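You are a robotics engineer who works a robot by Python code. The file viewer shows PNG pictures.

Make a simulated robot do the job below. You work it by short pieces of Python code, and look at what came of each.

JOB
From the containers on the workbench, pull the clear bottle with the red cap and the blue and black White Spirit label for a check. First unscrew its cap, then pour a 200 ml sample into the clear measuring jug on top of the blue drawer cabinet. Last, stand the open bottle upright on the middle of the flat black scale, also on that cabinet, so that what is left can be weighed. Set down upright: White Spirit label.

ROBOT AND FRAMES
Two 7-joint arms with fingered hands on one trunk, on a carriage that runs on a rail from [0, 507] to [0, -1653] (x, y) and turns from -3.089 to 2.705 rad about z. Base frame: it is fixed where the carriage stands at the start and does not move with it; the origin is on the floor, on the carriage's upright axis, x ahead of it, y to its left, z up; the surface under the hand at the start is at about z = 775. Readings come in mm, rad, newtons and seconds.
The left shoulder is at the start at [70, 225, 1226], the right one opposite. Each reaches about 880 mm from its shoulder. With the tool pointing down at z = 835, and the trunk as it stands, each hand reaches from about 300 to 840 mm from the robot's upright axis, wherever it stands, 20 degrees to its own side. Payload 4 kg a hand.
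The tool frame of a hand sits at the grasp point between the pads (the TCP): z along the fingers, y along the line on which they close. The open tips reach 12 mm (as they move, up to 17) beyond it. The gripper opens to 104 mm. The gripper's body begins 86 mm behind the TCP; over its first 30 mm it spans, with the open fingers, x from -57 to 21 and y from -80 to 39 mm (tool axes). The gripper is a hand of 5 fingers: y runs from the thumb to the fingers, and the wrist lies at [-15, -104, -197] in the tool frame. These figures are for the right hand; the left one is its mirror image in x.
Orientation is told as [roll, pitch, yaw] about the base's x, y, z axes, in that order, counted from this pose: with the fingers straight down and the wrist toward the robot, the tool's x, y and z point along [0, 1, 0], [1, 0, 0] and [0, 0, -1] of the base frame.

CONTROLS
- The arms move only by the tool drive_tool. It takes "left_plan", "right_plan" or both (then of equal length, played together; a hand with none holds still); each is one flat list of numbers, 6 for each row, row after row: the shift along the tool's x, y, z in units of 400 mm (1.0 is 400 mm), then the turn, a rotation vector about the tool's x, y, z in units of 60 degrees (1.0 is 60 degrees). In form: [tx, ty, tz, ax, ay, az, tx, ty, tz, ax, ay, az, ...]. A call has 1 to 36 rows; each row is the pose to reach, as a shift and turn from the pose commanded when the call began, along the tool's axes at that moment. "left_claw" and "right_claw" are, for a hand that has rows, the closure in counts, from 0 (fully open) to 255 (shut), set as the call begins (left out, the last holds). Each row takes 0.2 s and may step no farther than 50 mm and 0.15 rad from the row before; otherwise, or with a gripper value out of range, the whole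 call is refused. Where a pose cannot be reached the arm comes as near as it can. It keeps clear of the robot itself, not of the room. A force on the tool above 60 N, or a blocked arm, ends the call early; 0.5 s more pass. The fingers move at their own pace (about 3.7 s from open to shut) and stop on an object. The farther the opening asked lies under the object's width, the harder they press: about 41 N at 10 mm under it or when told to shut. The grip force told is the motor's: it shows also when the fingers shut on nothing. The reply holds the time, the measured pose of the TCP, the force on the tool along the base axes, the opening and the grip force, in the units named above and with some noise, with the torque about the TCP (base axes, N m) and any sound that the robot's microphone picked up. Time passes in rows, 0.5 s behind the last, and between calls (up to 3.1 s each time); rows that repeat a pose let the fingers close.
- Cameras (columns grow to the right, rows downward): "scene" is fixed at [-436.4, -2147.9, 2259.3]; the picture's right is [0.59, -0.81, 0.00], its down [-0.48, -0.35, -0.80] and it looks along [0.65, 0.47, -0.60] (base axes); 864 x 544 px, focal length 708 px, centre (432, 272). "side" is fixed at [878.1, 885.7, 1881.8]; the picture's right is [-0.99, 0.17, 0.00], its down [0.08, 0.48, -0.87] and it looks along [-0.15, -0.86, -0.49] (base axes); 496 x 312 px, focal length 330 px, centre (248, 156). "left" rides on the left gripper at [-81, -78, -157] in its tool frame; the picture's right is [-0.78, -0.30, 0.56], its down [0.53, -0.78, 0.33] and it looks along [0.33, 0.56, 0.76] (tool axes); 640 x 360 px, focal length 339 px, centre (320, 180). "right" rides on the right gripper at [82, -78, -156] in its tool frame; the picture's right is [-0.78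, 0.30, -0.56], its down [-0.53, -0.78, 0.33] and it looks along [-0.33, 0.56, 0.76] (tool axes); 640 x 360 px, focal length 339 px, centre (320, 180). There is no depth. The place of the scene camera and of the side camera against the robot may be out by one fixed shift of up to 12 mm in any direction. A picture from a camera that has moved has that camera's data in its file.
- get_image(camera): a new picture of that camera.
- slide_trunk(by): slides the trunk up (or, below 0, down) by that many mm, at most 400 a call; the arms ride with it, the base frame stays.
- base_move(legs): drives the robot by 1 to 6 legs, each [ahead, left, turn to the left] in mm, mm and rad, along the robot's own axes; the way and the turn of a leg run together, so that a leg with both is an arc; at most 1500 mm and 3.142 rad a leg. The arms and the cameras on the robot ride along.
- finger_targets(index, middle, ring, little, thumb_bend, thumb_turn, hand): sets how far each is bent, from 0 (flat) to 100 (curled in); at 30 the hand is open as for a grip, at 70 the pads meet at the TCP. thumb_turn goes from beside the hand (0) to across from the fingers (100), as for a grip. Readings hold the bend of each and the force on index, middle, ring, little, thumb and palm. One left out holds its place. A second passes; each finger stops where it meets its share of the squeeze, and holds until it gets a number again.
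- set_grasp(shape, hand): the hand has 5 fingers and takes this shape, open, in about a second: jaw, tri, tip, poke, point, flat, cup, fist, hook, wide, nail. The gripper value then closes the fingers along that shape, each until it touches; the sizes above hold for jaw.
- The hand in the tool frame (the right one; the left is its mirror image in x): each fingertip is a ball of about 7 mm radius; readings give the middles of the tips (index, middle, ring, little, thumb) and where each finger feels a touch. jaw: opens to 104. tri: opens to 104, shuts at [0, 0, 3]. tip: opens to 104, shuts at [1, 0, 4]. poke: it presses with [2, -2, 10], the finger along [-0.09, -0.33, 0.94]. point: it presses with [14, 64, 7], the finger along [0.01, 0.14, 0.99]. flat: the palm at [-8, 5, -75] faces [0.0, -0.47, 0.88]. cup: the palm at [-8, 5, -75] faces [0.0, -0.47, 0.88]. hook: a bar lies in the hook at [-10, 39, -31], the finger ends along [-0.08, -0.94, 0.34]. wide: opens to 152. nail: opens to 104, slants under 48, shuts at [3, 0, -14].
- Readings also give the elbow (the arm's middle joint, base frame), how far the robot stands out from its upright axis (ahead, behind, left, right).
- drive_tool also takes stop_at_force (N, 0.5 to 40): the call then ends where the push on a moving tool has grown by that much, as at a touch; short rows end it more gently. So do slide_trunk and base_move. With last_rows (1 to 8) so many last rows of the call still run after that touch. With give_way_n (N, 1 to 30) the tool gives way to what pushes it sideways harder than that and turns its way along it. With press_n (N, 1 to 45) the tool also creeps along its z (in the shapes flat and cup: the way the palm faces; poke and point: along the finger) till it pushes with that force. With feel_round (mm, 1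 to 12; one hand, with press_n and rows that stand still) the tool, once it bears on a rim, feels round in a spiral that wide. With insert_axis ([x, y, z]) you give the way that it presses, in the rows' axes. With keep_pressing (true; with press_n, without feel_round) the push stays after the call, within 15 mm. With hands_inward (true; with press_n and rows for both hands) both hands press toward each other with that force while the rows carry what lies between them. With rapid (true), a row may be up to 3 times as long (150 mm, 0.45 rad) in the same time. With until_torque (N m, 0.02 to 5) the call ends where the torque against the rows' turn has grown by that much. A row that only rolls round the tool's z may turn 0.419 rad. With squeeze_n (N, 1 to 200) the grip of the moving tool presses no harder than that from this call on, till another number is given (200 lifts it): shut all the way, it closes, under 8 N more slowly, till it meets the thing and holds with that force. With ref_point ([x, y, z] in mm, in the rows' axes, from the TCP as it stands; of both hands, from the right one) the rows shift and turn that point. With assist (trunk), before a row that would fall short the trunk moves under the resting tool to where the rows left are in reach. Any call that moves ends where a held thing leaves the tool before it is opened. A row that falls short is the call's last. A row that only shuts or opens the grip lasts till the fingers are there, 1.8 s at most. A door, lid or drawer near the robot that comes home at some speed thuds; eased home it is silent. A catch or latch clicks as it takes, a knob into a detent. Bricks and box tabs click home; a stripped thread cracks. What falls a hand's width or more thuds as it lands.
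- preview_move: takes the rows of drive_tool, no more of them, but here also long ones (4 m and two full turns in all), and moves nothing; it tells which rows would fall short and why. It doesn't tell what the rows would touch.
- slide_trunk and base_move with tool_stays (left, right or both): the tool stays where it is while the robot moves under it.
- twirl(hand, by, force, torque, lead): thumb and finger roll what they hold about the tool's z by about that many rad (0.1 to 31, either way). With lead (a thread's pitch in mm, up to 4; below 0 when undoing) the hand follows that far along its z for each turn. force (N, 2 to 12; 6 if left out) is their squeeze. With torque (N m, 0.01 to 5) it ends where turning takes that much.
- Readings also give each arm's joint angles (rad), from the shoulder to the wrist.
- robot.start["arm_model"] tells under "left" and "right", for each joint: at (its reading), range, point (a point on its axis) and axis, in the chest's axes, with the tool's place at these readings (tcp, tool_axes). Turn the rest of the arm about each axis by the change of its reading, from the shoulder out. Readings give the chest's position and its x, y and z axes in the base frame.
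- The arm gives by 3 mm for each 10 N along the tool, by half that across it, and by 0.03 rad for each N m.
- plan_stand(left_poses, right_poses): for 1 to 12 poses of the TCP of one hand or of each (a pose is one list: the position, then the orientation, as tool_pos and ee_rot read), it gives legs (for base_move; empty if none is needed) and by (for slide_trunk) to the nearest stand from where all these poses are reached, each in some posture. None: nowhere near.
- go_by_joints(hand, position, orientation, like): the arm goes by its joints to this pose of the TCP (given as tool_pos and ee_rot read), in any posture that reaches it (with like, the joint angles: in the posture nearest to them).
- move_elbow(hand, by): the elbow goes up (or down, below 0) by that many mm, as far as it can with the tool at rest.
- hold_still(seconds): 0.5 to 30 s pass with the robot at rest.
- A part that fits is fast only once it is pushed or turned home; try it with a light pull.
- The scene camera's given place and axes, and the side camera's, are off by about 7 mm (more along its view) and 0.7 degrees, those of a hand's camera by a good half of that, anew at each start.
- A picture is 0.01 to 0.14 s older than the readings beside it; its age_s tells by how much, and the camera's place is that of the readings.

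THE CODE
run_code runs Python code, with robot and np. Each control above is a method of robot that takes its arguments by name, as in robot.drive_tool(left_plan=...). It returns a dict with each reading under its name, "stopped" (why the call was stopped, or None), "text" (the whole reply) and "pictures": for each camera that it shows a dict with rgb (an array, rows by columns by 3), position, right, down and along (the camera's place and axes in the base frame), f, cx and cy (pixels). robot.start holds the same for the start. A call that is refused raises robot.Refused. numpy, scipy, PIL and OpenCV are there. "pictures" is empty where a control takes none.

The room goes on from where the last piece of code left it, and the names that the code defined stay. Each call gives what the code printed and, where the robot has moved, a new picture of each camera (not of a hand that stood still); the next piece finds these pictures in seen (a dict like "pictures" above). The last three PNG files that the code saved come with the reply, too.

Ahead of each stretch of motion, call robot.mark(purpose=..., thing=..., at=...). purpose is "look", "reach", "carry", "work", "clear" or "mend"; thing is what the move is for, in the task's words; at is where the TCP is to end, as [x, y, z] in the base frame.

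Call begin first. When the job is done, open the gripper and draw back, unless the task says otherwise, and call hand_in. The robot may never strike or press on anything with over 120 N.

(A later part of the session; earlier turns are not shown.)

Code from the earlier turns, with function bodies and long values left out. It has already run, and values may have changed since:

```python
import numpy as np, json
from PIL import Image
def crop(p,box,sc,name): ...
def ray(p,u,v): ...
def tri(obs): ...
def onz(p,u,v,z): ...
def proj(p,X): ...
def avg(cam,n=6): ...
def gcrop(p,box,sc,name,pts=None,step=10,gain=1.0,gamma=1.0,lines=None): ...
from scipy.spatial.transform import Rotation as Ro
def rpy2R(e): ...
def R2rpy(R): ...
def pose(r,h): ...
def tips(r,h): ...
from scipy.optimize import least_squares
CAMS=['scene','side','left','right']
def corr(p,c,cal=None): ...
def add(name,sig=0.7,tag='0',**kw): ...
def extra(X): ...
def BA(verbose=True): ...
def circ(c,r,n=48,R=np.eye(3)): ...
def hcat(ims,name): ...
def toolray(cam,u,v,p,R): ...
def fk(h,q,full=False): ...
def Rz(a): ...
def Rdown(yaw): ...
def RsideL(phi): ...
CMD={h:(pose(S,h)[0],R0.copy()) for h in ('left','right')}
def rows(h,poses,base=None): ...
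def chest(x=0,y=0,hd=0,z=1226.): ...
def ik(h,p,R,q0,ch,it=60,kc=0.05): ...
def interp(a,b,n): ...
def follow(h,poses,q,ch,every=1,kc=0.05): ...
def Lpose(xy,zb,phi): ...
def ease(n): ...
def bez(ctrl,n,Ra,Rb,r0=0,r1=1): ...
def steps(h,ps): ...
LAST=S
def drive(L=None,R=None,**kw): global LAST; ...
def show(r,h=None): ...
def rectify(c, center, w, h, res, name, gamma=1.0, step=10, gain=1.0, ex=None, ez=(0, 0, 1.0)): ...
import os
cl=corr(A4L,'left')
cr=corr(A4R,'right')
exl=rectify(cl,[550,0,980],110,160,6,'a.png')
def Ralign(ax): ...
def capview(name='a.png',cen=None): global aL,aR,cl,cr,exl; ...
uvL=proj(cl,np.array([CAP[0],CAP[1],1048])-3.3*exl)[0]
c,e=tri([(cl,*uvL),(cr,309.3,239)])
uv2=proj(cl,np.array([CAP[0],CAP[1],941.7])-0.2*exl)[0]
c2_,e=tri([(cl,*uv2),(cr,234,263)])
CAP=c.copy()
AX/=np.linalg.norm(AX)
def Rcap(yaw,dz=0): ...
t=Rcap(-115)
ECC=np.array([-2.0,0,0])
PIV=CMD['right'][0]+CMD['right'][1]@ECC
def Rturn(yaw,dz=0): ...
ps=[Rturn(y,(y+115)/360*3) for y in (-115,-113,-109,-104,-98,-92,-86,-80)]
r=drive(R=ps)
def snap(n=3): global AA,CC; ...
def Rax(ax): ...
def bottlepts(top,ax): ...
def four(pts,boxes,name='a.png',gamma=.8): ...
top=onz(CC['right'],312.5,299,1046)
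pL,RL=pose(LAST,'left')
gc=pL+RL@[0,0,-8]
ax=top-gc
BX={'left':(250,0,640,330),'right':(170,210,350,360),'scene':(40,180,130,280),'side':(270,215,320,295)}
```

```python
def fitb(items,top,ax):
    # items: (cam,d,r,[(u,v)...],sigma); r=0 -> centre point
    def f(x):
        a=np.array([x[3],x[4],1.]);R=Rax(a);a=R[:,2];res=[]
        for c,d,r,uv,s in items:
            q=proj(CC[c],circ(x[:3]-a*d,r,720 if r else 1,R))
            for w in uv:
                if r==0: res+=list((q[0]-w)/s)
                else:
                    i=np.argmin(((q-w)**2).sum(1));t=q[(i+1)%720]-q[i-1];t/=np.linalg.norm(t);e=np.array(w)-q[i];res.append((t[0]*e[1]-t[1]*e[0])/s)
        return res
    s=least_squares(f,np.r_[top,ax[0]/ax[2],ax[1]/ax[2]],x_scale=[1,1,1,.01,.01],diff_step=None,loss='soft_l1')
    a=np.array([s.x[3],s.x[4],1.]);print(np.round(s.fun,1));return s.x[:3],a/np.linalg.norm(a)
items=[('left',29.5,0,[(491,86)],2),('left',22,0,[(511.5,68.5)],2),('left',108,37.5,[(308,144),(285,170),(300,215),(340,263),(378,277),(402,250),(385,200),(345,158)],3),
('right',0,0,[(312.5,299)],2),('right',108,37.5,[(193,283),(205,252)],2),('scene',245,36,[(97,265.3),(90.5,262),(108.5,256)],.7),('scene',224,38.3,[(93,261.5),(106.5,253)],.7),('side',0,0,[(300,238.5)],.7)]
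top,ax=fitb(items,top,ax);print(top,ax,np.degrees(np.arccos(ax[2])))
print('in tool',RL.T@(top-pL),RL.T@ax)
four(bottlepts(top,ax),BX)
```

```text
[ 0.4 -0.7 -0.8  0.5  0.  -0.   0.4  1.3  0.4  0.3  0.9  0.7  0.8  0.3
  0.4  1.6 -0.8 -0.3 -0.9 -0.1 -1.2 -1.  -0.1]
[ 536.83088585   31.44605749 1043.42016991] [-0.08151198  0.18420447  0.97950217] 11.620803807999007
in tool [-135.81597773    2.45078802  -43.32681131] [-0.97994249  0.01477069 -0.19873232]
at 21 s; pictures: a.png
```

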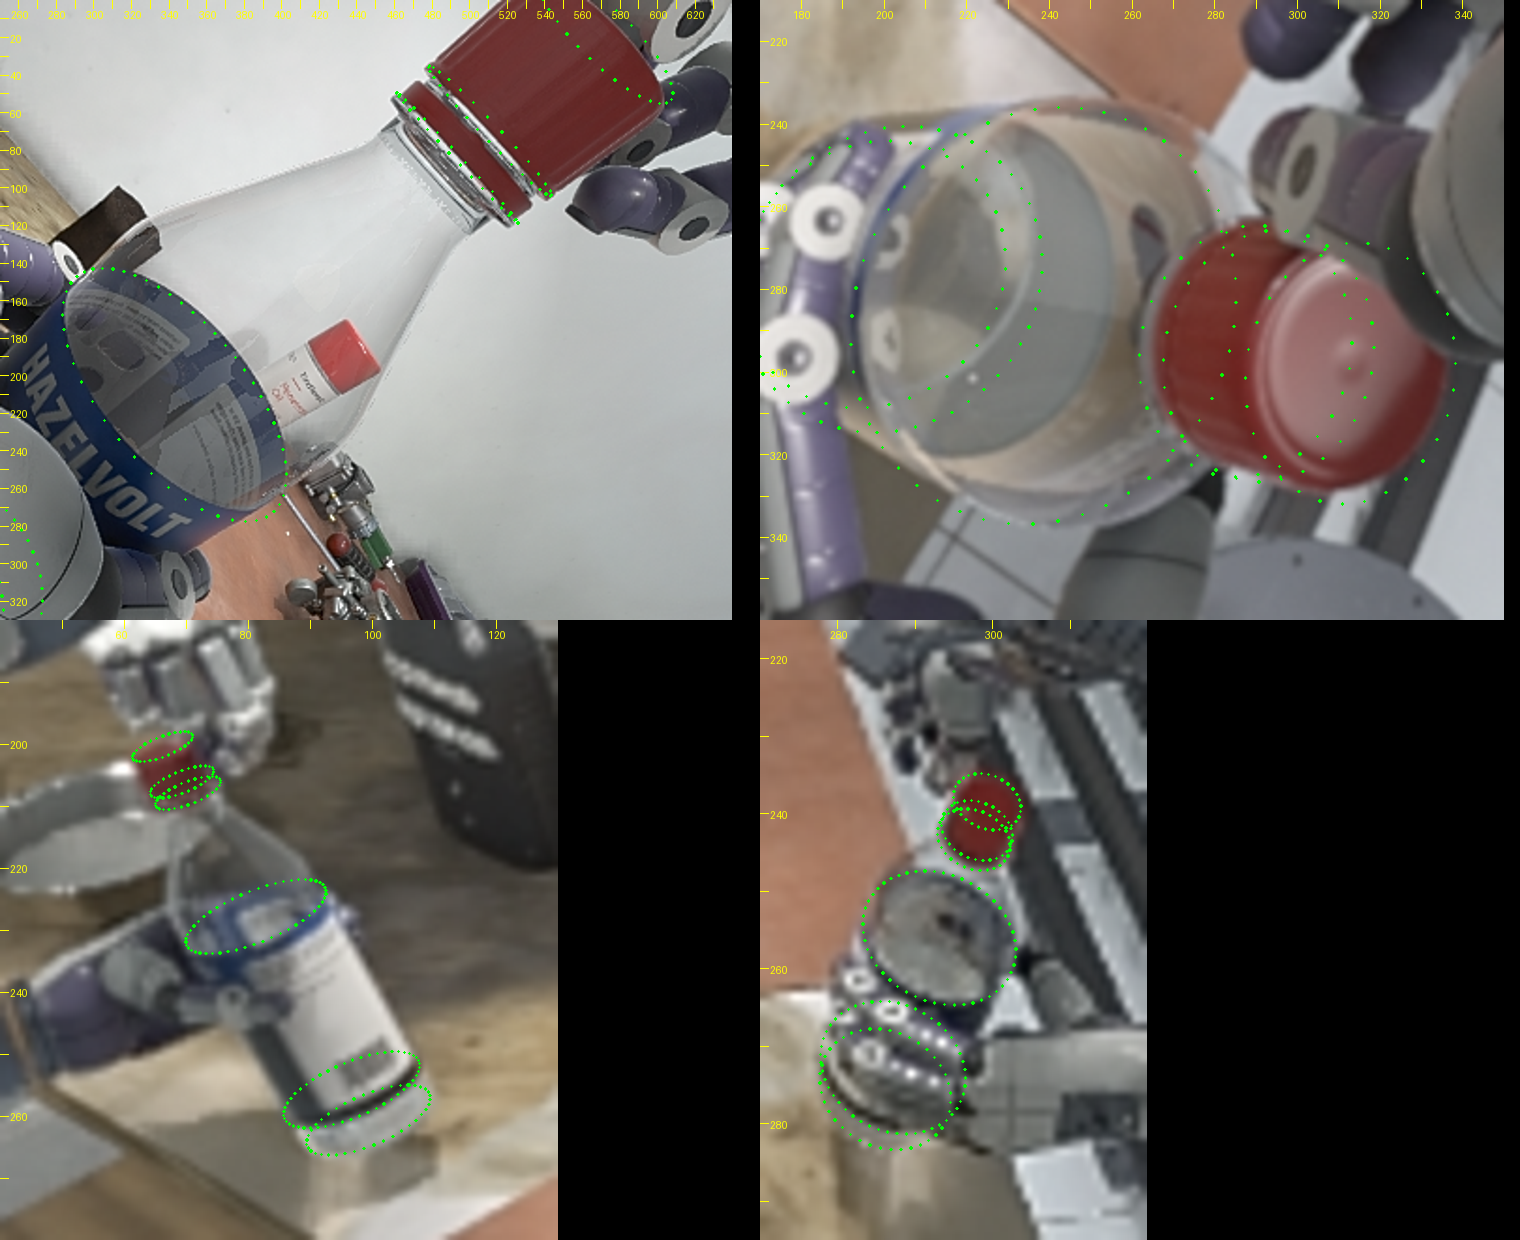

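```python
TOPt=RL.T@(top-pL);AXt=RL.T@ax
def Lup(xy,ztop,phi):
    R=RsideL(phi);R=Rax(R@AXt).T@R
    return np.array([xy[0],xy[1],ztop])-R@TOPt,R
U=np.array([556.,0])
tL=Lup(U,1020.6+5,-62)
pR,RR=CMD['right']
L=[CMD['left']]*3+bez([CMD['left'][0],tL[0]+[0,0,8],tL[0]],9,CMD['left'][1],tL[1])
tR=(np.array([*U,1020.6+28]),Rdown(-100))
Rr=bez([pR,pR+RR@[6,22,-30],pR+RR@[4,15,-60],tR[0]+[0,0,25],tR[0]],12,RR,tR[1])
print([ (round(a[0][2]-11),round((b[0]+b[1]@TOPt)[2])) for a,b in zip(Rr,L)],[ (RR.T@(a[0]-pR)).round() for a in Rr[:5]])
robot.mark(purpose='mend',thing='White Spirit bottle (right it and brace it on the workbench)',at=[float(v) for v in tL[0]-[0,0,5]])
r=drive(L=L,R=Rr,right_claw=125);show(r)
snap()
pL,RL=pose(LAST,'left')
BX={'left':(250,0,640,330),'right':(170,190,350,340),'scene':(40,180,130,280),'side':(270,215,320,295)}
four(bottlepts(pL+RL@TOPt,RL@AXt),BX)
```

```text
[(1036, 1046), (1042, 1046), (1051, 1046), (1061, 1045), (1069, 1043), (1072, 1039), (1069, 1036), (1061, 1032), (1052, 1029), (1044, 1027), (1039, 1026), (1038, 1026)] [array([ 0.,  1., -2.]), array([ 1.,  5., -8.]), array([  3.,   9., -17.]), array([  3.,  13., -27.]), array([  4.,  14., -34.])]
left err [ 0.4 -1.5 -0.9] [-0.08 -0.12 -0.01]
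right err [0.8 1.5 0.4] [ 0.18  0.03 -0.1 ]
time: 23.7
left_tool_pos: [563.3, -15.3, 883.0]
left_ee_rot: [-1.373, -0.016, 0.487]
left_ft_force: [-0.5, 0.2, -3.1]
left_torque: [-0.03, -0.03, -0.01]
left_opening: 54.0
left_finger_force: 25.7
left_shape: wide
left_bend: [48.0, 47.0, 47.0, 47.0, 54.0, 99.0]
left_finger forces: [13.8, 7.0, 4.1, 0.7, 23.8, 0.0]
left_fingertips: [[-6.5, 34.9, 4.0], [11.6, 37.2, 4.0], [26.9, 37.9, 0.1], [42.0, 39.0, -11.4], [-0.7, -36.0, 2.6]]
left_touch: [[-6.1, 33.7, -0.8], [11.0, 31.8, 3.6], [27.7, 32.3, -0.5], [41.3, 34.3, -10.5], [-1.9, -33.1, -5.2]]
left_joint angles: [-0.002, 0.079, -0.426, 1.724, 0.042, -0.267, 1.468]
left_elbow: [89.9, 246.2, 889.3]
right_tool_pos: [556.8, 1.5, 1049.0]
right_ee_rot: [-0.001, 0.003, -1.747]
right_ft_force: [-0.6, 0.7, 0.7]
right_torque: [-0.01, 0.02, 0.0]
right_opening: 52.9
right_finger_force: 0.1
right_shape: tri
right_bend: [50.0, 50.0, 95.0, 96.0, 50.0, 100.0]
right_finger forces: [0.0, 0.0, 0.1, 0.1, 0.1, 0.1]
right_fingertips: [[9.3, 33.1, 3.8], [-8.8, 34.1, 4.4], [-24.8, -7.4, -54.9], [-37.0, -8.0, -62.2], [0.4, -34.8, 2.8]]
right_joint angles: [1.798, -0.117, -1.894, 1.051, -1.393, 2.004, -0.326]
right_elbow: [400.6, -165.7, 1292.6]
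left joints allow a turn about the tool's z of: [5.236, -0.698]
right joints allow a turn about the tool's z of: [3.491, -2.793]
trunk travel left (down, up): [-721.0, 219.0]
robot x, y, heading: [2.4, -0.8, 0.002]
stands out: [613.0, 228.0, 727.0, 1873.0]
chest position: [1.7, 0.5, 1227.0]
chest axes: [[1.0, 0.0, -0.0003], [0.0, 1.0, 0.0], [0.0003, 0.0, 1.0]]
at 24 s; pictures: scene, right, left, side, a.png
```

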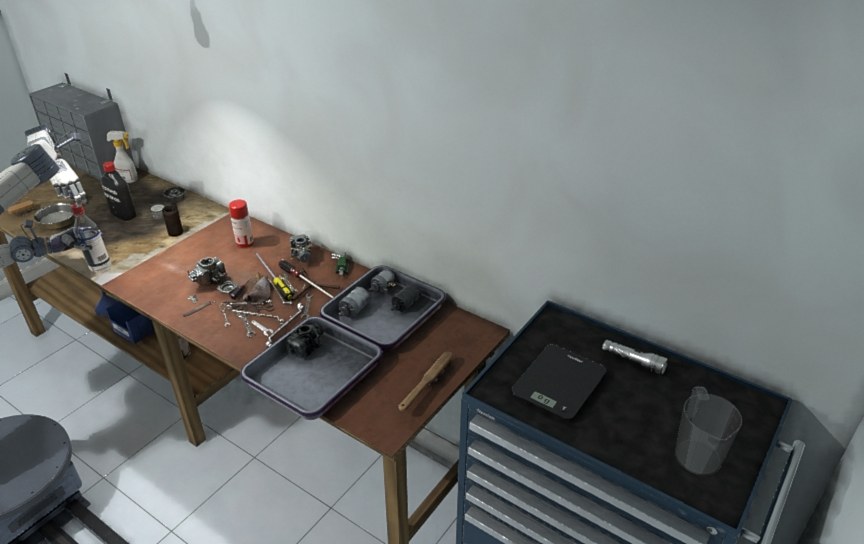

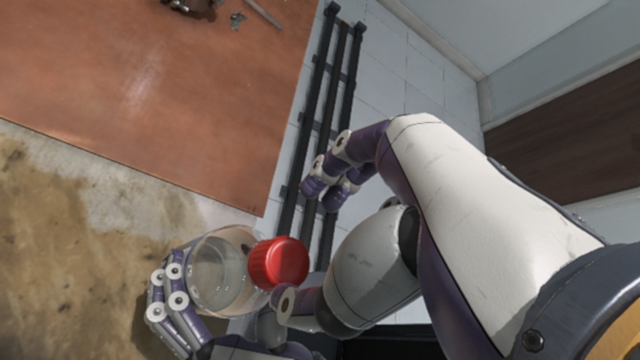

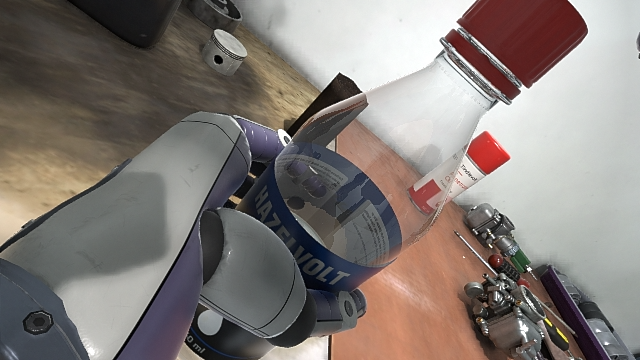

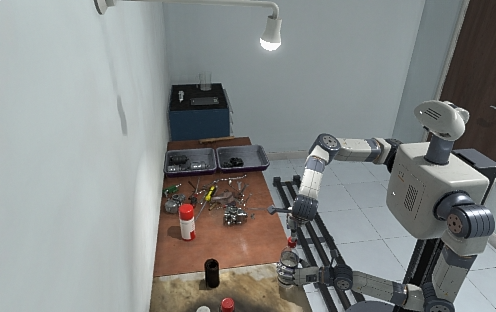

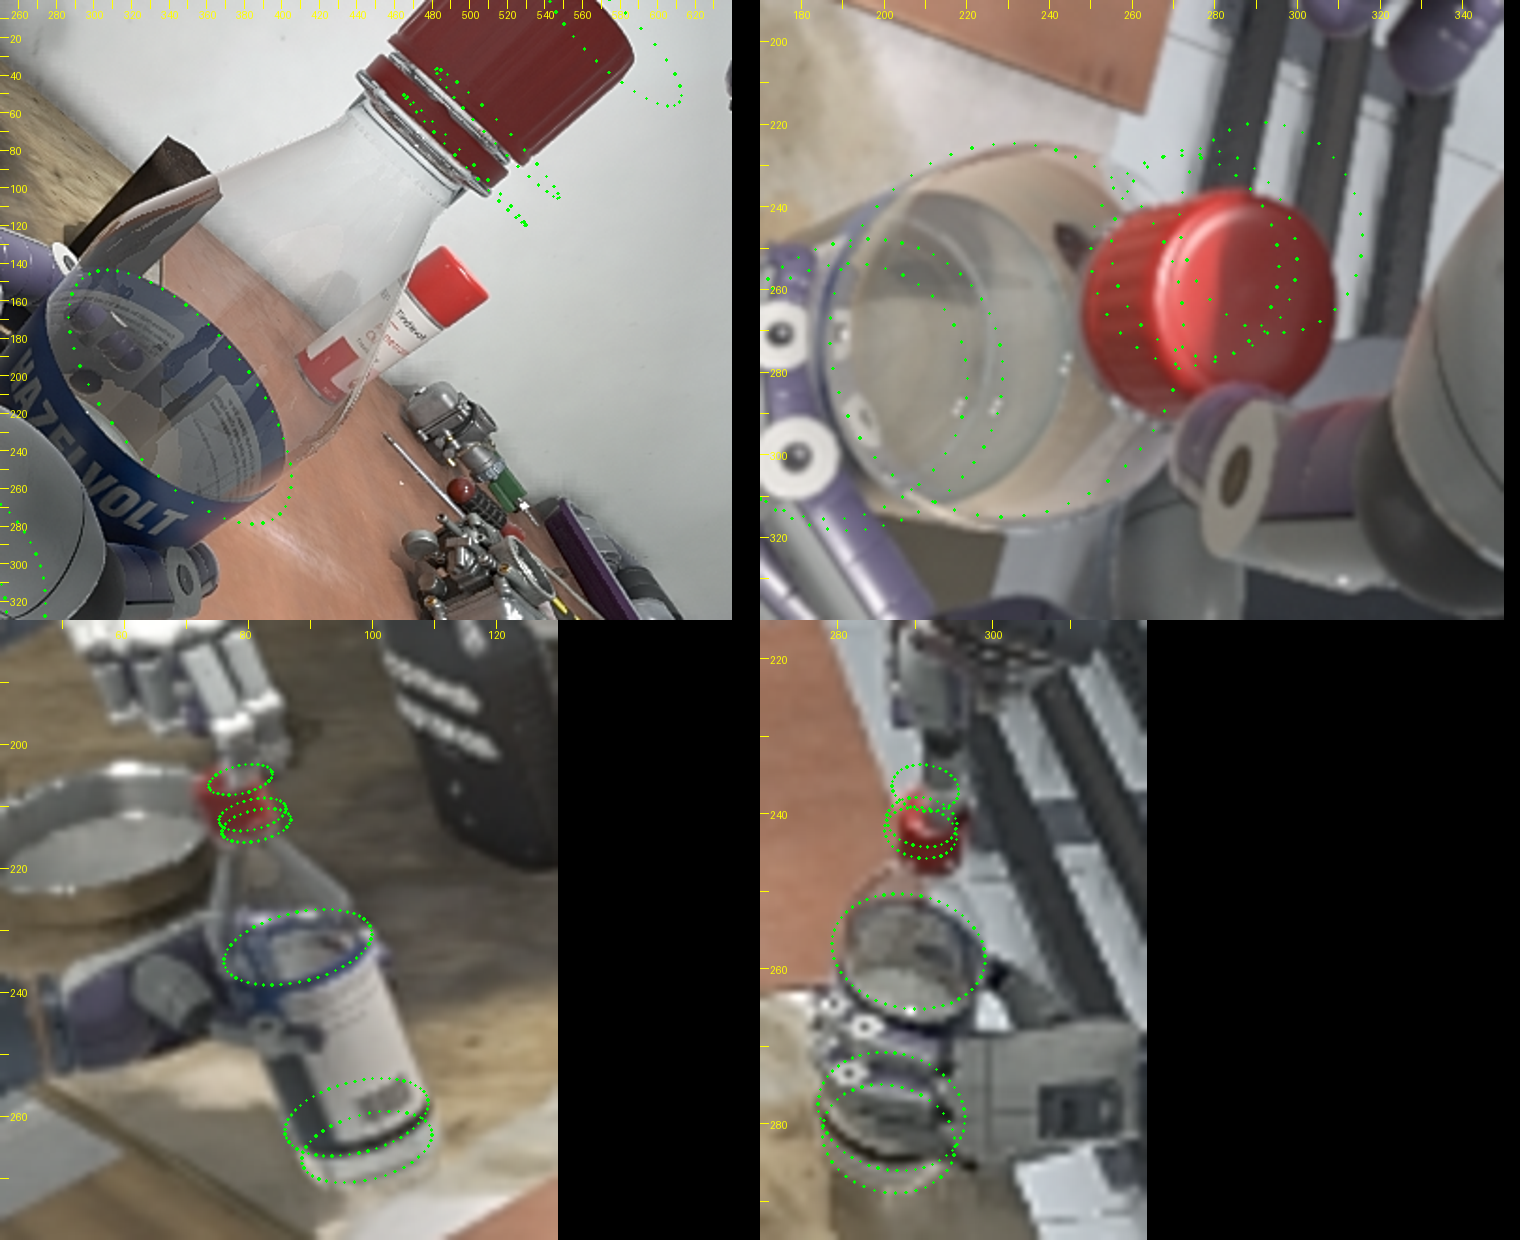

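```python
items=[('left',29.5,0,[(476,72.5)],2),('left',22,0,[(493.5,55)],2),('left',108,37.5,[(303,144),(276,172),(295,222),(335,258),(372,267),(402,240),(385,195),(345,158)],3),
('right',0,0,[(287.5,262.5)],2),('right',108,37.5,[(184,275),(195,243)],2),('scene',245,36,[(97,271),(90,268),(110,265)],.7),('scene',224,38.3,[(95,266.8),(108,260)],.7),('side',0,0,[(292.3,240.3)],.7),('side',108,37.5,[(290,251),(291,267),(281,258)],.7)]
top,ax=fitb(items,pL+RL@TOPt,RL@AXt);print(top,ax,np.degrees(np.arccos(ax[2])))
TOPt=RL.T@(top-pL);AXt=RL.T@ax;print(TOPt,AXt,top-245*ax)
four(bottlepts(top,ax),BX)
```

```text
[-0.  -0.5 -0.1 -0.1 -0.2 -0.1  0.9  0.5 -1.2  0.7  1.5  0.8  0.7  0.1
  0.1  0.9 -0.2  0.1 -0.7  0.4 -1.6 -0.4 -1.6  0.3  0.6 -2.3]
[ 556.62687162   10.36207622 1023.06373915] [-0.0082266   0.072305    0.99734864] 4.173188183780728
[-132.14908987    8.35208202  -52.79947531] [-0.96404716  0.04252038 -0.26230724] [558.64238771  -7.35264885 778.71332231]
at 24 s; pictures: a.png
```

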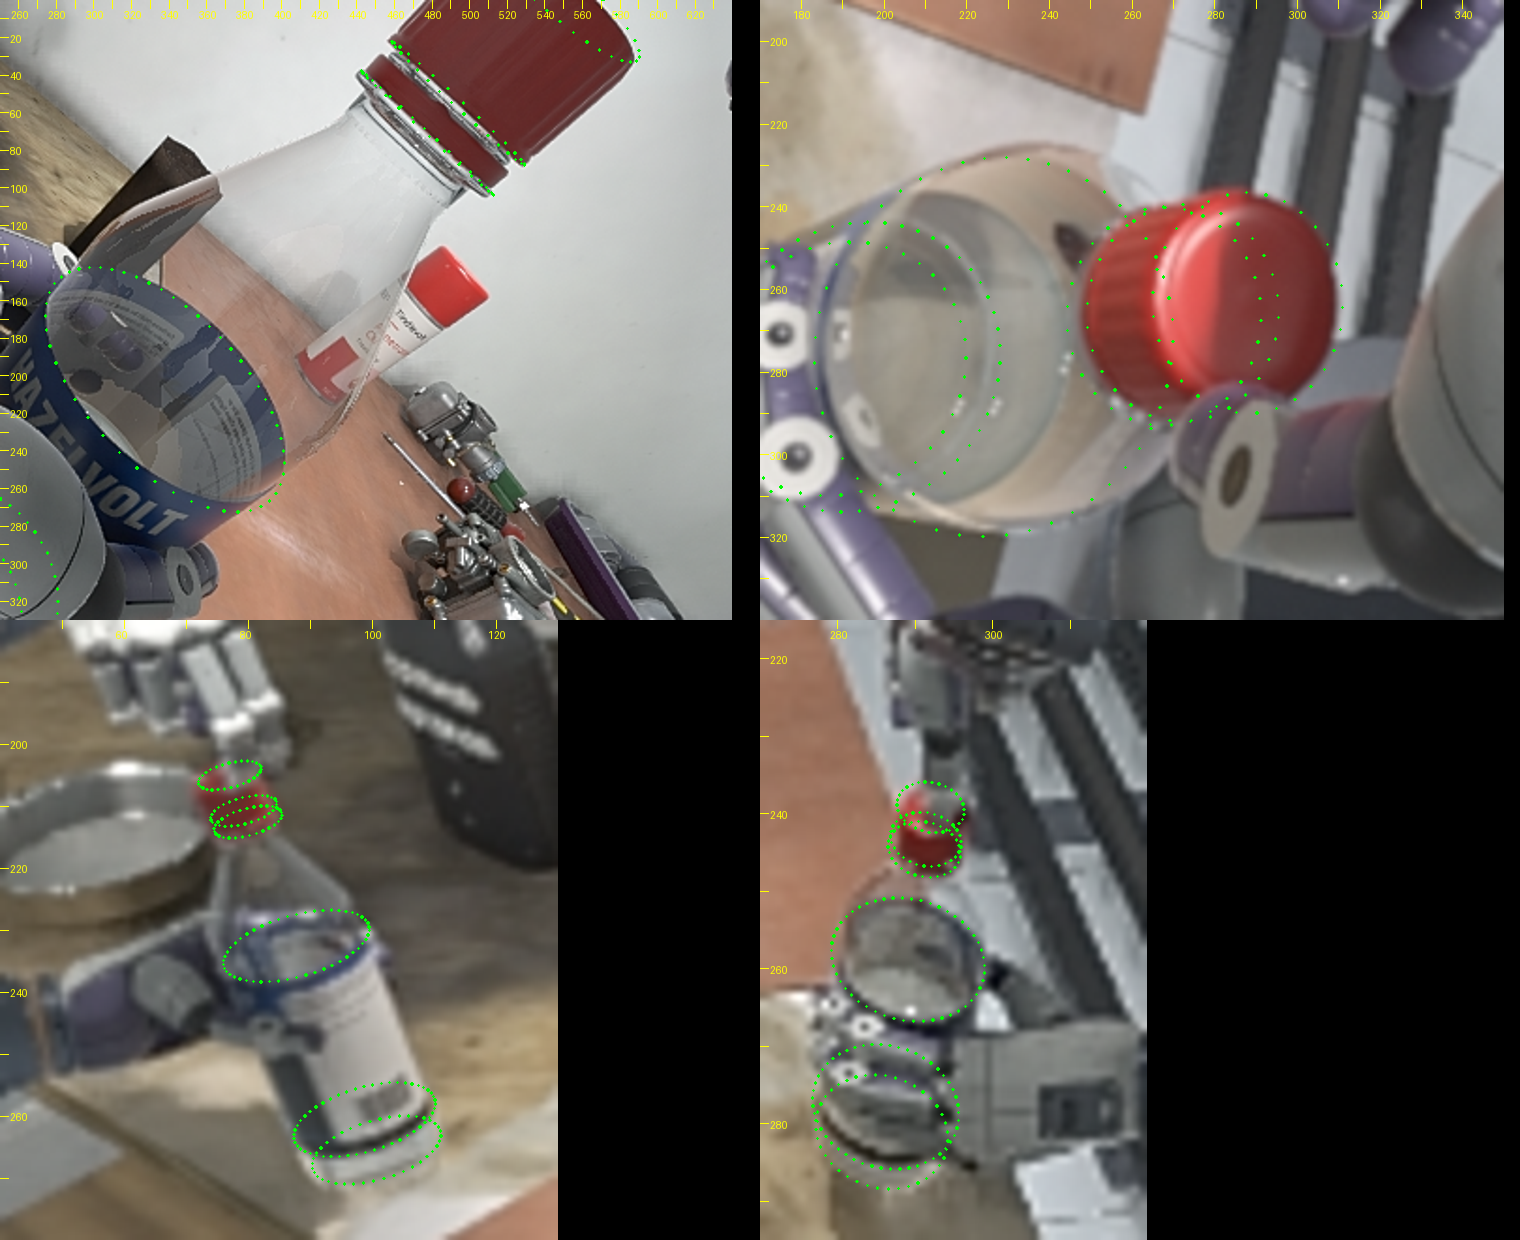

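```python
ax=np.array([-0.003,0.06,1]);ax/=np.linalg.norm(ax);AXt=RL.T@ax
tL=Lup((557,2),1020.6+2,-62)
ps=interp(CMD['left'],tL,3)+[(tL[0]-[0,0,d],tL[1]) for d in (1.5,3,4.5,6,7)]
r=drive(L=ps,stop_at_force=6,squeeze_n=36);show(r,'left')
snap()
pL,RL=pose(LAST,'left')
four(bottlepts(pL+RL@TOPt,RL@AXt),BX);print(pL+RL@TOPt,RL@AXt)
```

```text
left err [ 0.7 -1.9  5.5] [ 0.02 -0.09 -0.03]
STOPPED stopped in row 7 (left hand): the force on the tool changed by as much as was asked; the commanded pose now lies on the row's line, as far along as the tool got
time: 25.6
left_tool_pos: [563.9, -17.1, 879.7]
left_ee_rot: [-1.319, -0.043, 0.483]
left_ft_force: [0.6, -0.5, 0.1]
left_torque: [-0.02, -0.02, -0.02]
left_opening: 50.8
left_finger_force: 36.0
left_shape: wide
left_bend: [49.0, 47.0, 47.0, 49.0, 55.0, 99.0]
left_finger forces: [20.3, 9.5, 5.3, 2.1, 36.0, 0.0]
left_fingertips: [[-6.5, 34.9, 4.0], [11.6, 37.2, 4.0], [26.9, 37.9, 0.1], [42.8, 38.0, -13.2], [-2.2, -34.4, 3.4]]
left_touch: [[-6.8, 33.3, -0.9], [10.7, 32.8, 2.6], [26.7, 33.3, -0.4], [42.8, 32.8, -10.9], [-1.5, -32.7, -4.4]]
left_joint angles: [0.0, 0.072, -0.426, 1.737, 0.01, -0.309, 1.438]
left_elbow: [86.5, 243.2, 884.9]
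left joints allow a turn about the tool's z of: [5.236, -0.698]
trunk travel left (down, up): [-722.0, 218.0]
robot x, y, heading: [2.4, -0.8, 0.002]
stands out: [613.0, 228.0, 727.0, 1873.0]
chest position: [1.5, 0.4, 1226.9]
chest axes: [[1.0, 0.0, -0.0001], [0.0, 1.0, 0.0001], [0.0001, -0.0001, 1.0]]
stopped in row 7 (left hand): the force on the tool changed by as much as was asked; the commanded pose now lies on the row's line, as far along as the tool got
[5.57459254e+02 8.48890868e-02 1.02106520e+03] [-1.63913944e-03 -4.04086101e-04  9.99998575e-01]
at 26 s; pictures: scene, left, side, a.png
```

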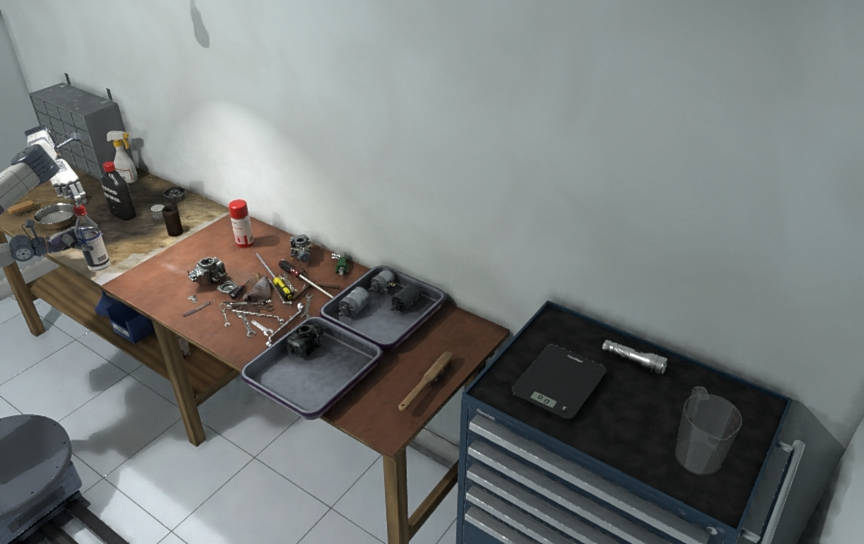

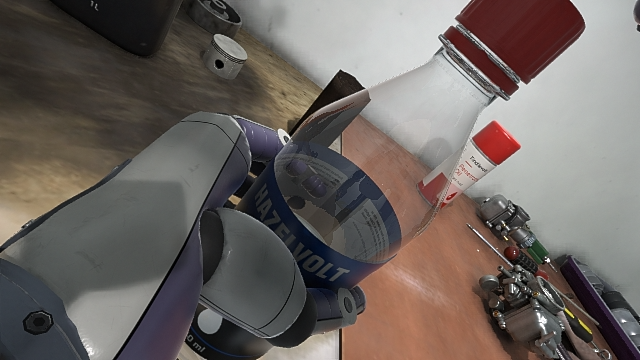

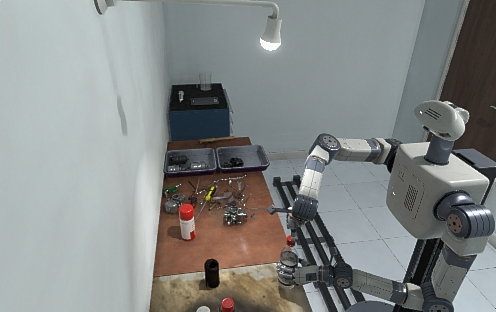

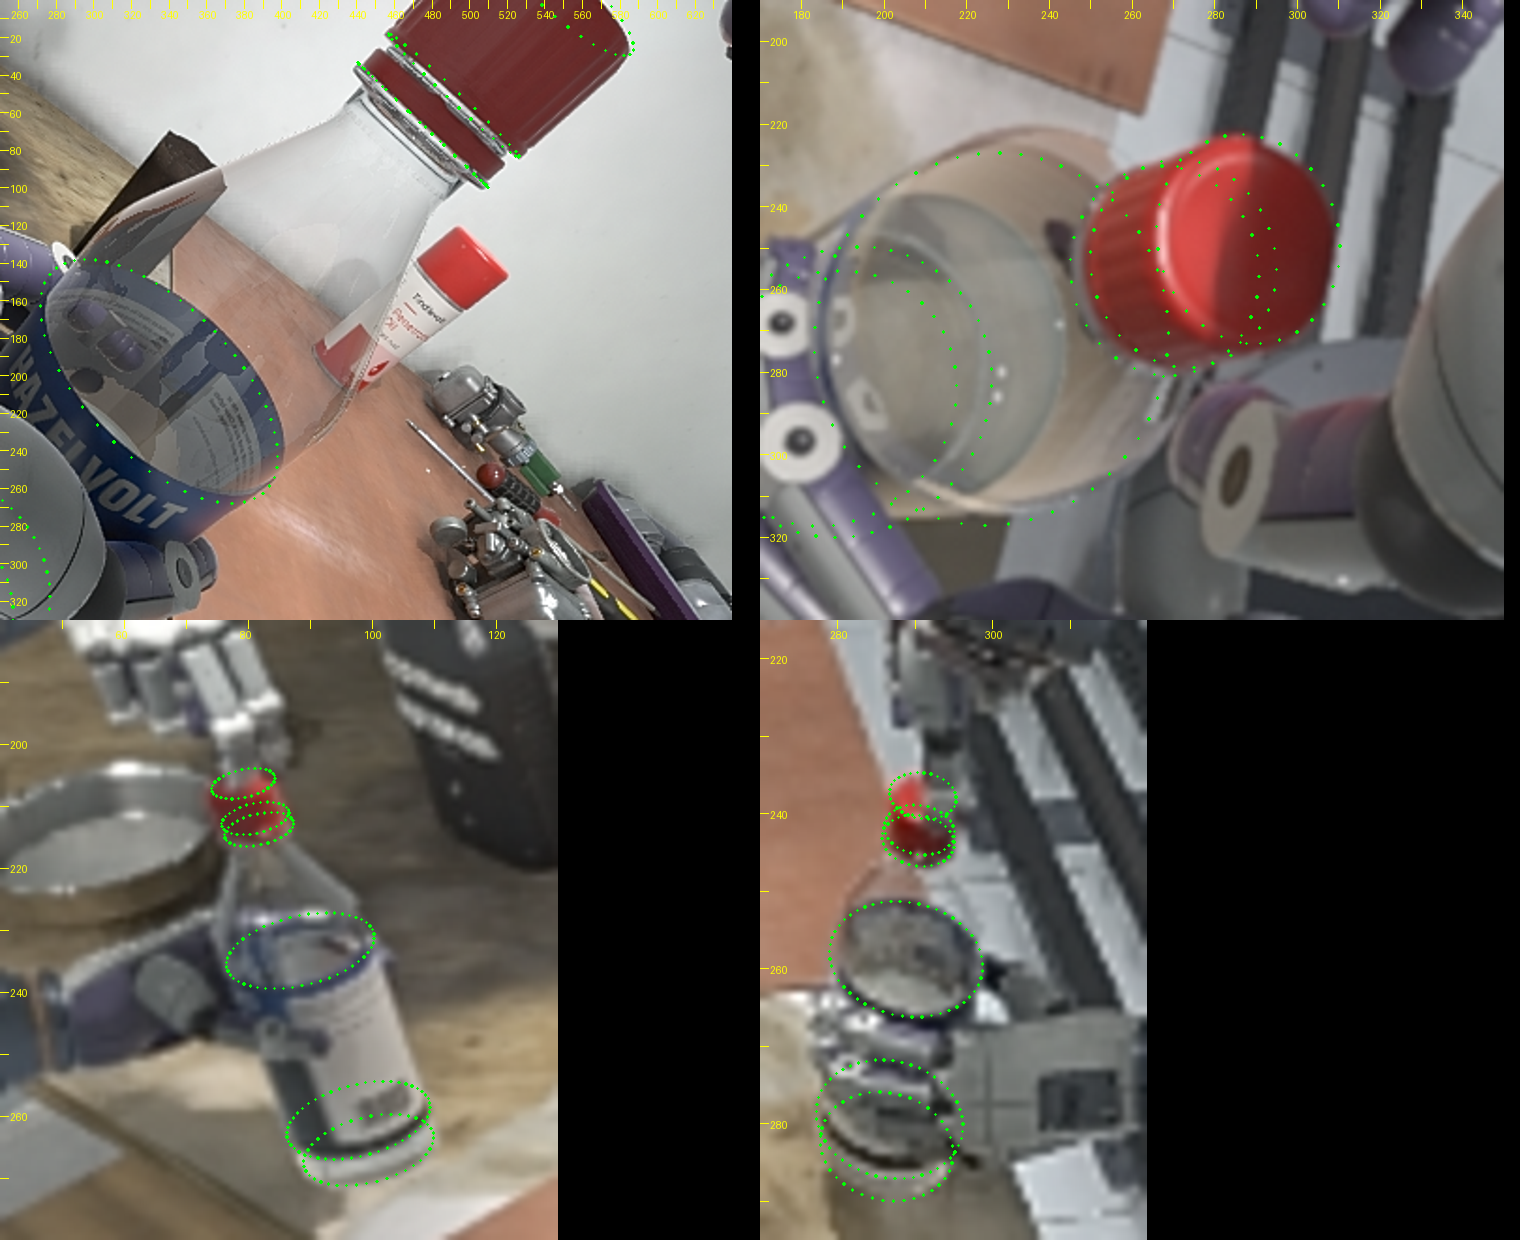

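```python
CAP=np.array([557.5,0,1021.])
ECC=np.array([3.0,0,0]);AX=np.array([0,0,1.]);PIV=CAP+[-0.3,-0.6,-8.5]
t=Rturn(-100)
Rr=bez([CMD['right'][0],t[0]+[0,0,15],t[0]],5,CMD['right'][1],t[1])+[t]
l0=CMD['left'];L=interp(l0,(l0[0]-[0,0,2.0],l0[1]),3);L+= [L[-1]]*3
robot.mark(purpose='reach',thing='red cap of the White Spirit bottle',at=[float(v) for v in t[0]])
r=drive(L=L,R=Rr);print(r['left_ft_force'],r['left_torque'],r['right_tool_pos'])
r=drive(R=[t],right_claw=255);show(r)
def brief(r):
    for k in ('left_ft_force','left_torque','left_fingertips','right_ee_rot','right_ft_force','right_torque','right_opening','right_finger_force','right_bend','right_finger forces','right_fingertips','right_touch'): print(k,r.get(k))
    print([l for l in r['text'].split('\n') if 'sound' in l or 'heard' in l or 'stopped' in l])
def capview(name='a.png'):
    global aL,aR,cl,cr,exl
    aL,_=avg('left',3);aR,_=avg('right',3);cl=corr(aL,'left');cr=corr(aR,'right')
    exl=rectify(cl,[CAP[0],CAP[1],960],110,160,6,'t1.png',gamma=.7)
    p,R=pose(LAST,'right')
    pts=np.vstack([circ(CAP,16),tips(LAST,'right')])
    gcrop(aR,(220,160,380,340),5.3,'t2.png',pts=proj(cr,pts),gamma=.7)
    hcat([Image.open('t1.png').copy(),Image.open('t2.png').copy()],name);os.remove('t1.png');os.remove('t2.png')
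capview()
```

```text
left err [ 0.5 -0.5  1.6] [0.1  0.05 0.  ]
right err [-0.2  0.5 -2.2] [ 0.18  0.03 -0.1 ]
[-0.1, -2.4, 2.4] [0.02, 0.1, 0.05] [554.0, 0.4, 1010.3]
right err [-0.3  0.7 -2. ] [ 0.18  0.03 -0.15]
time: 28.9
left_tool_pos: [564.2, -17.0, 879.5]
left_ee_rot: [-1.319, -0.042, 0.486]
left_ft_force: [1.5, -2.2, 3.1]
left_mean force: [0.56, -1.06, 3.39]
left_torque: [0.04, 0.14, 0.13]
left_opening: 50.8
left_finger_force: 36.1
left_shape: wide
left_bend: [49.0, 47.0, 47.0, 49.0, 55.0, 99.0]
left_finger forces: [20.1, 9.6, 5.4, 3.3, 37.2, 0.0]
left_fingertips: [[-6.5, 34.9, 4.0], [11.6, 37.2, 4.0], [26.6, 38.4, 0.2], [43.0, 37.2, -12.2], [-1.5, -33.9, 2.9]]
left_touch: [[-5.9, 32.2, -1.4], [11.2, 32.1, 2.9], [27.8, 33.3, -1.2], [42.3, 33.3, -10.8], [-0.7, -32.4, -5.6]]
left_joint angles: [0.0, 0.068, -0.424, 1.733, 0.01, -0.309, 1.438]
left_elbow: [87.9, 238.7, 889.3]
right_tool_pos: [553.9, 0.6, 1010.5]
right_ee_rot: [-0.001, 0.003, -1.748]
right_ft_force: [-0.7, -0.1, -1.0]
right_mean force: [-0.16, -0.2, -0.04]
right_torque: [-0.02, 0.01, -0.16]
right_opening: 20.8
right_finger_force: 39.8
right_shape: tri
right_bend: [60.0, 61.0, 99.0, 100.0, 58.0, 100.0]
right_finger forces: [15.3, 14.7, 0.1, 0.0, 29.8, 0.0]
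right_fingertips: [[11.2, 19.0, 4.4], [-9.4, 19.6, 3.7], [-23.8, -6.8, -61.1], [-36.3, -7.2, -66.6], [1.2, -20.4, 2.9]]
right_touch: [[9.2, 14.5, 4.0], [-5.9, 15.0, 5.9], -, -, [-0.5, -16.8, 2.2]]
right_joint angles: [1.693, -0.105, -1.841, 1.061, -1.499, 2.007, -0.293]
right_elbow: [403.4, -169.5, 1261.8]
right joints allow a turn about the tool's z of: [3.491, -2.793]
trunk travel left (down, up): [-722.0, 218.0]
robot x, y, heading: [2.4, -0.8, 0.002]
stands out: [613.0, 228.0, 727.0, 1873.0]
chest position: [0.1, 1.1, 1226.7]
chest axes: [[1.0, 0.0, 0.0003], [0.0, 1.0, 0.0002], [-0.0003, -0.0002, 1.0]]
at 29 s; pictures: scene, right, side, a.png
```

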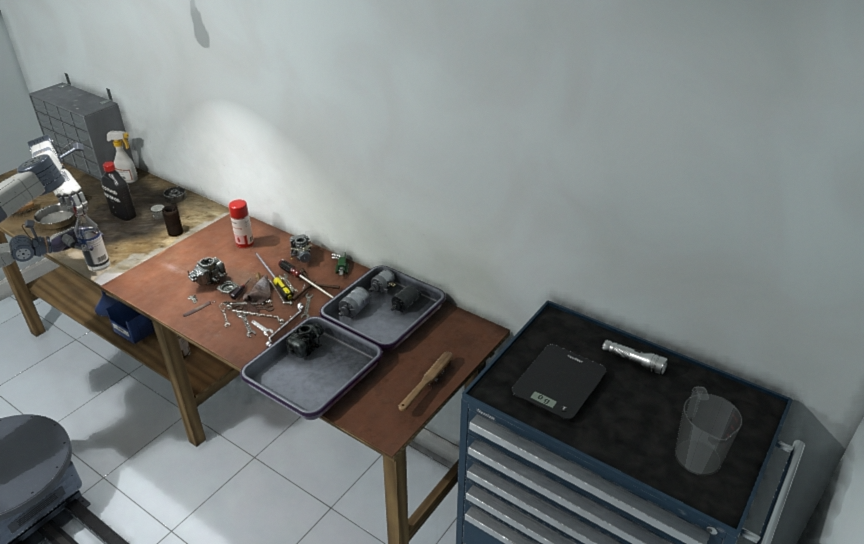

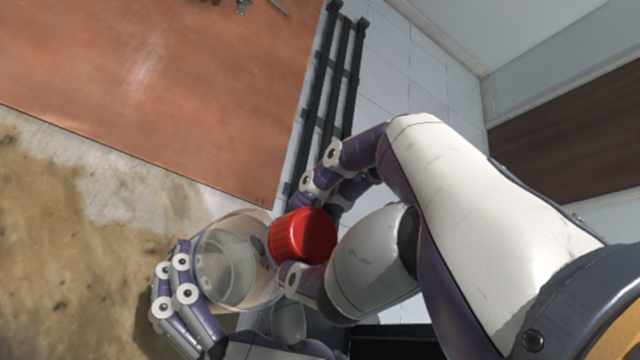

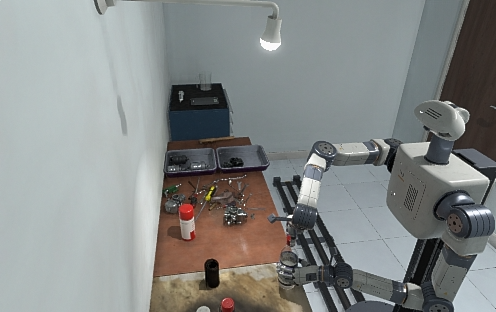

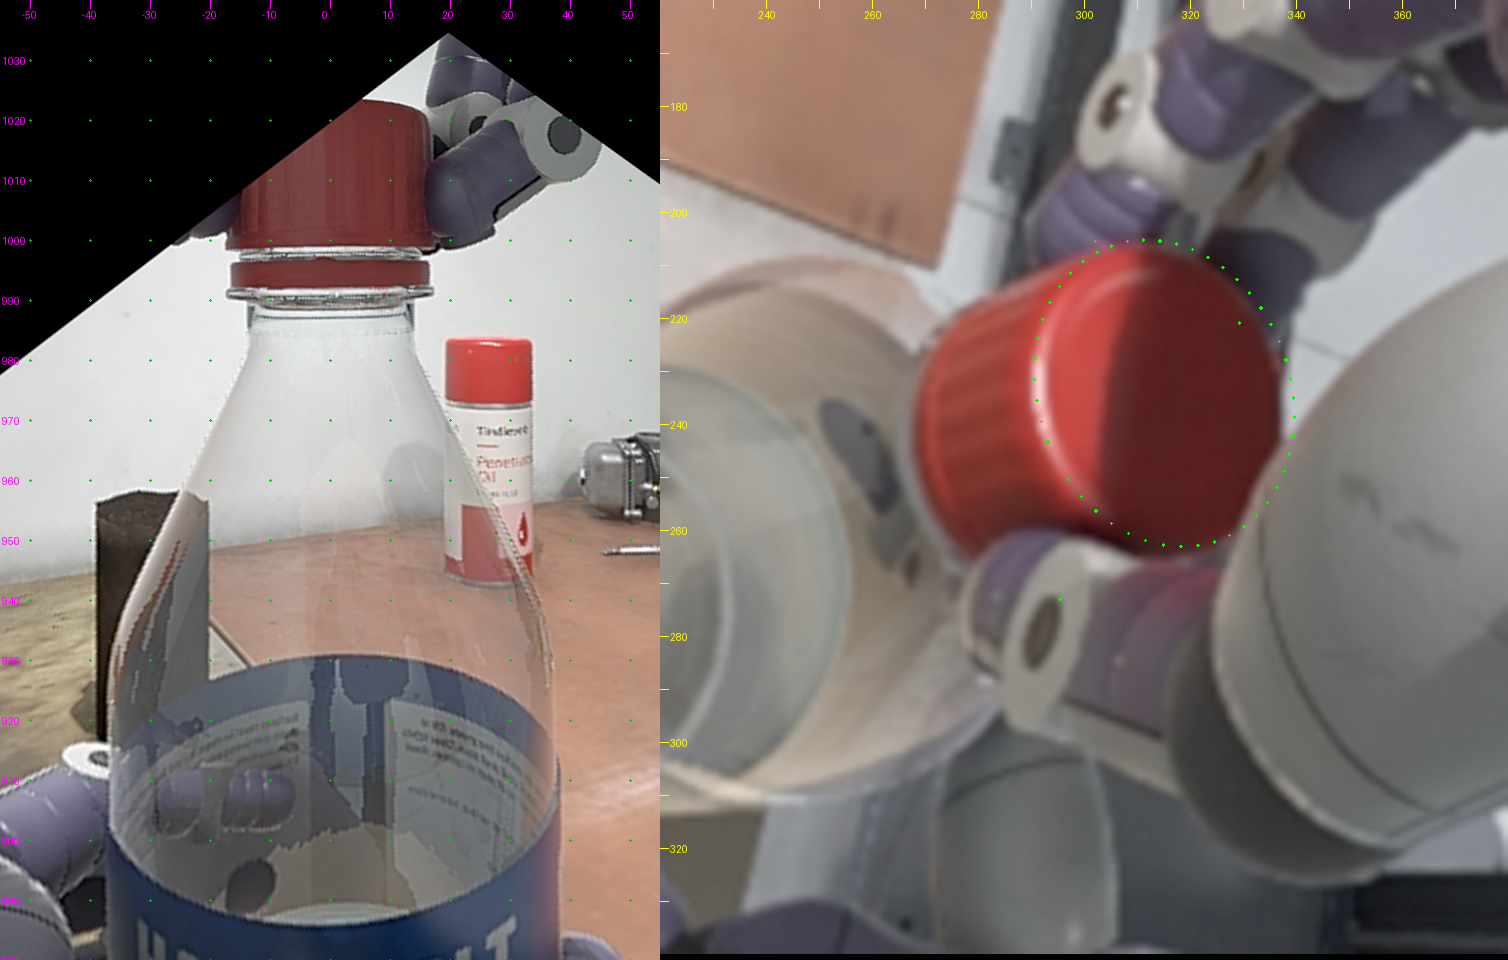

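```python
ECC=np.array([1.8,0,0]);PIV=CMD['right'][0]+CMD['right'][1]@ECC
robot.mark(purpose='work',thing='red cap of the White Spirit bottle (unscrew)',at=[float(v) for v in PIV])
r=drive(R=[Rturn(y) for y in (-99,-97.5,-96,-94.5,-93)]);brief(r);capview()
```

```text
right err [-0.2  0.7 -2.2] [ 0.06  0.11 -0.45]
left_ft_force [4.7, -1.6, 3.2]
left_torque [0.0, 0.25, 0.24]
left_fingertips [[-6.5, 34.9, 4.0], [11.6, 37.2, 4.0], [26.6, 38.4, 0.2], [42.8, 37.5, -11.7], [-1.1, -34.3, 3.0]]
right_ee_rot [-0.002, 0.001, -1.631]
right_ft_force [-2.5, 0.4, 0.1]
right_torque [0.02, 0.06, -0.35]
right_opening 19.2
right_finger_force 40.8
right_bend [60.0, 63.0, 100.0, 100.0, 58.0, 99.0]
right_finger forces [22.8, 19.0, 0.0, 0.0, 40.7, 0.1]
right_fingertips [[11.2, 19.0, 4.4], [-11.2, 15.9, 2.5], [-25.3, -4.2, -66.0], [-37.2, -6.7, -69.9], [4.5, -21.0, 3.0]]
right_touch [[10.4, 15.5, 4.3], [-8.1, 12.7, 6.7], None, None, [2.8, -17.0, 3.4]]
[]
at 30 s; pictures: scene, right, side, a.png
```

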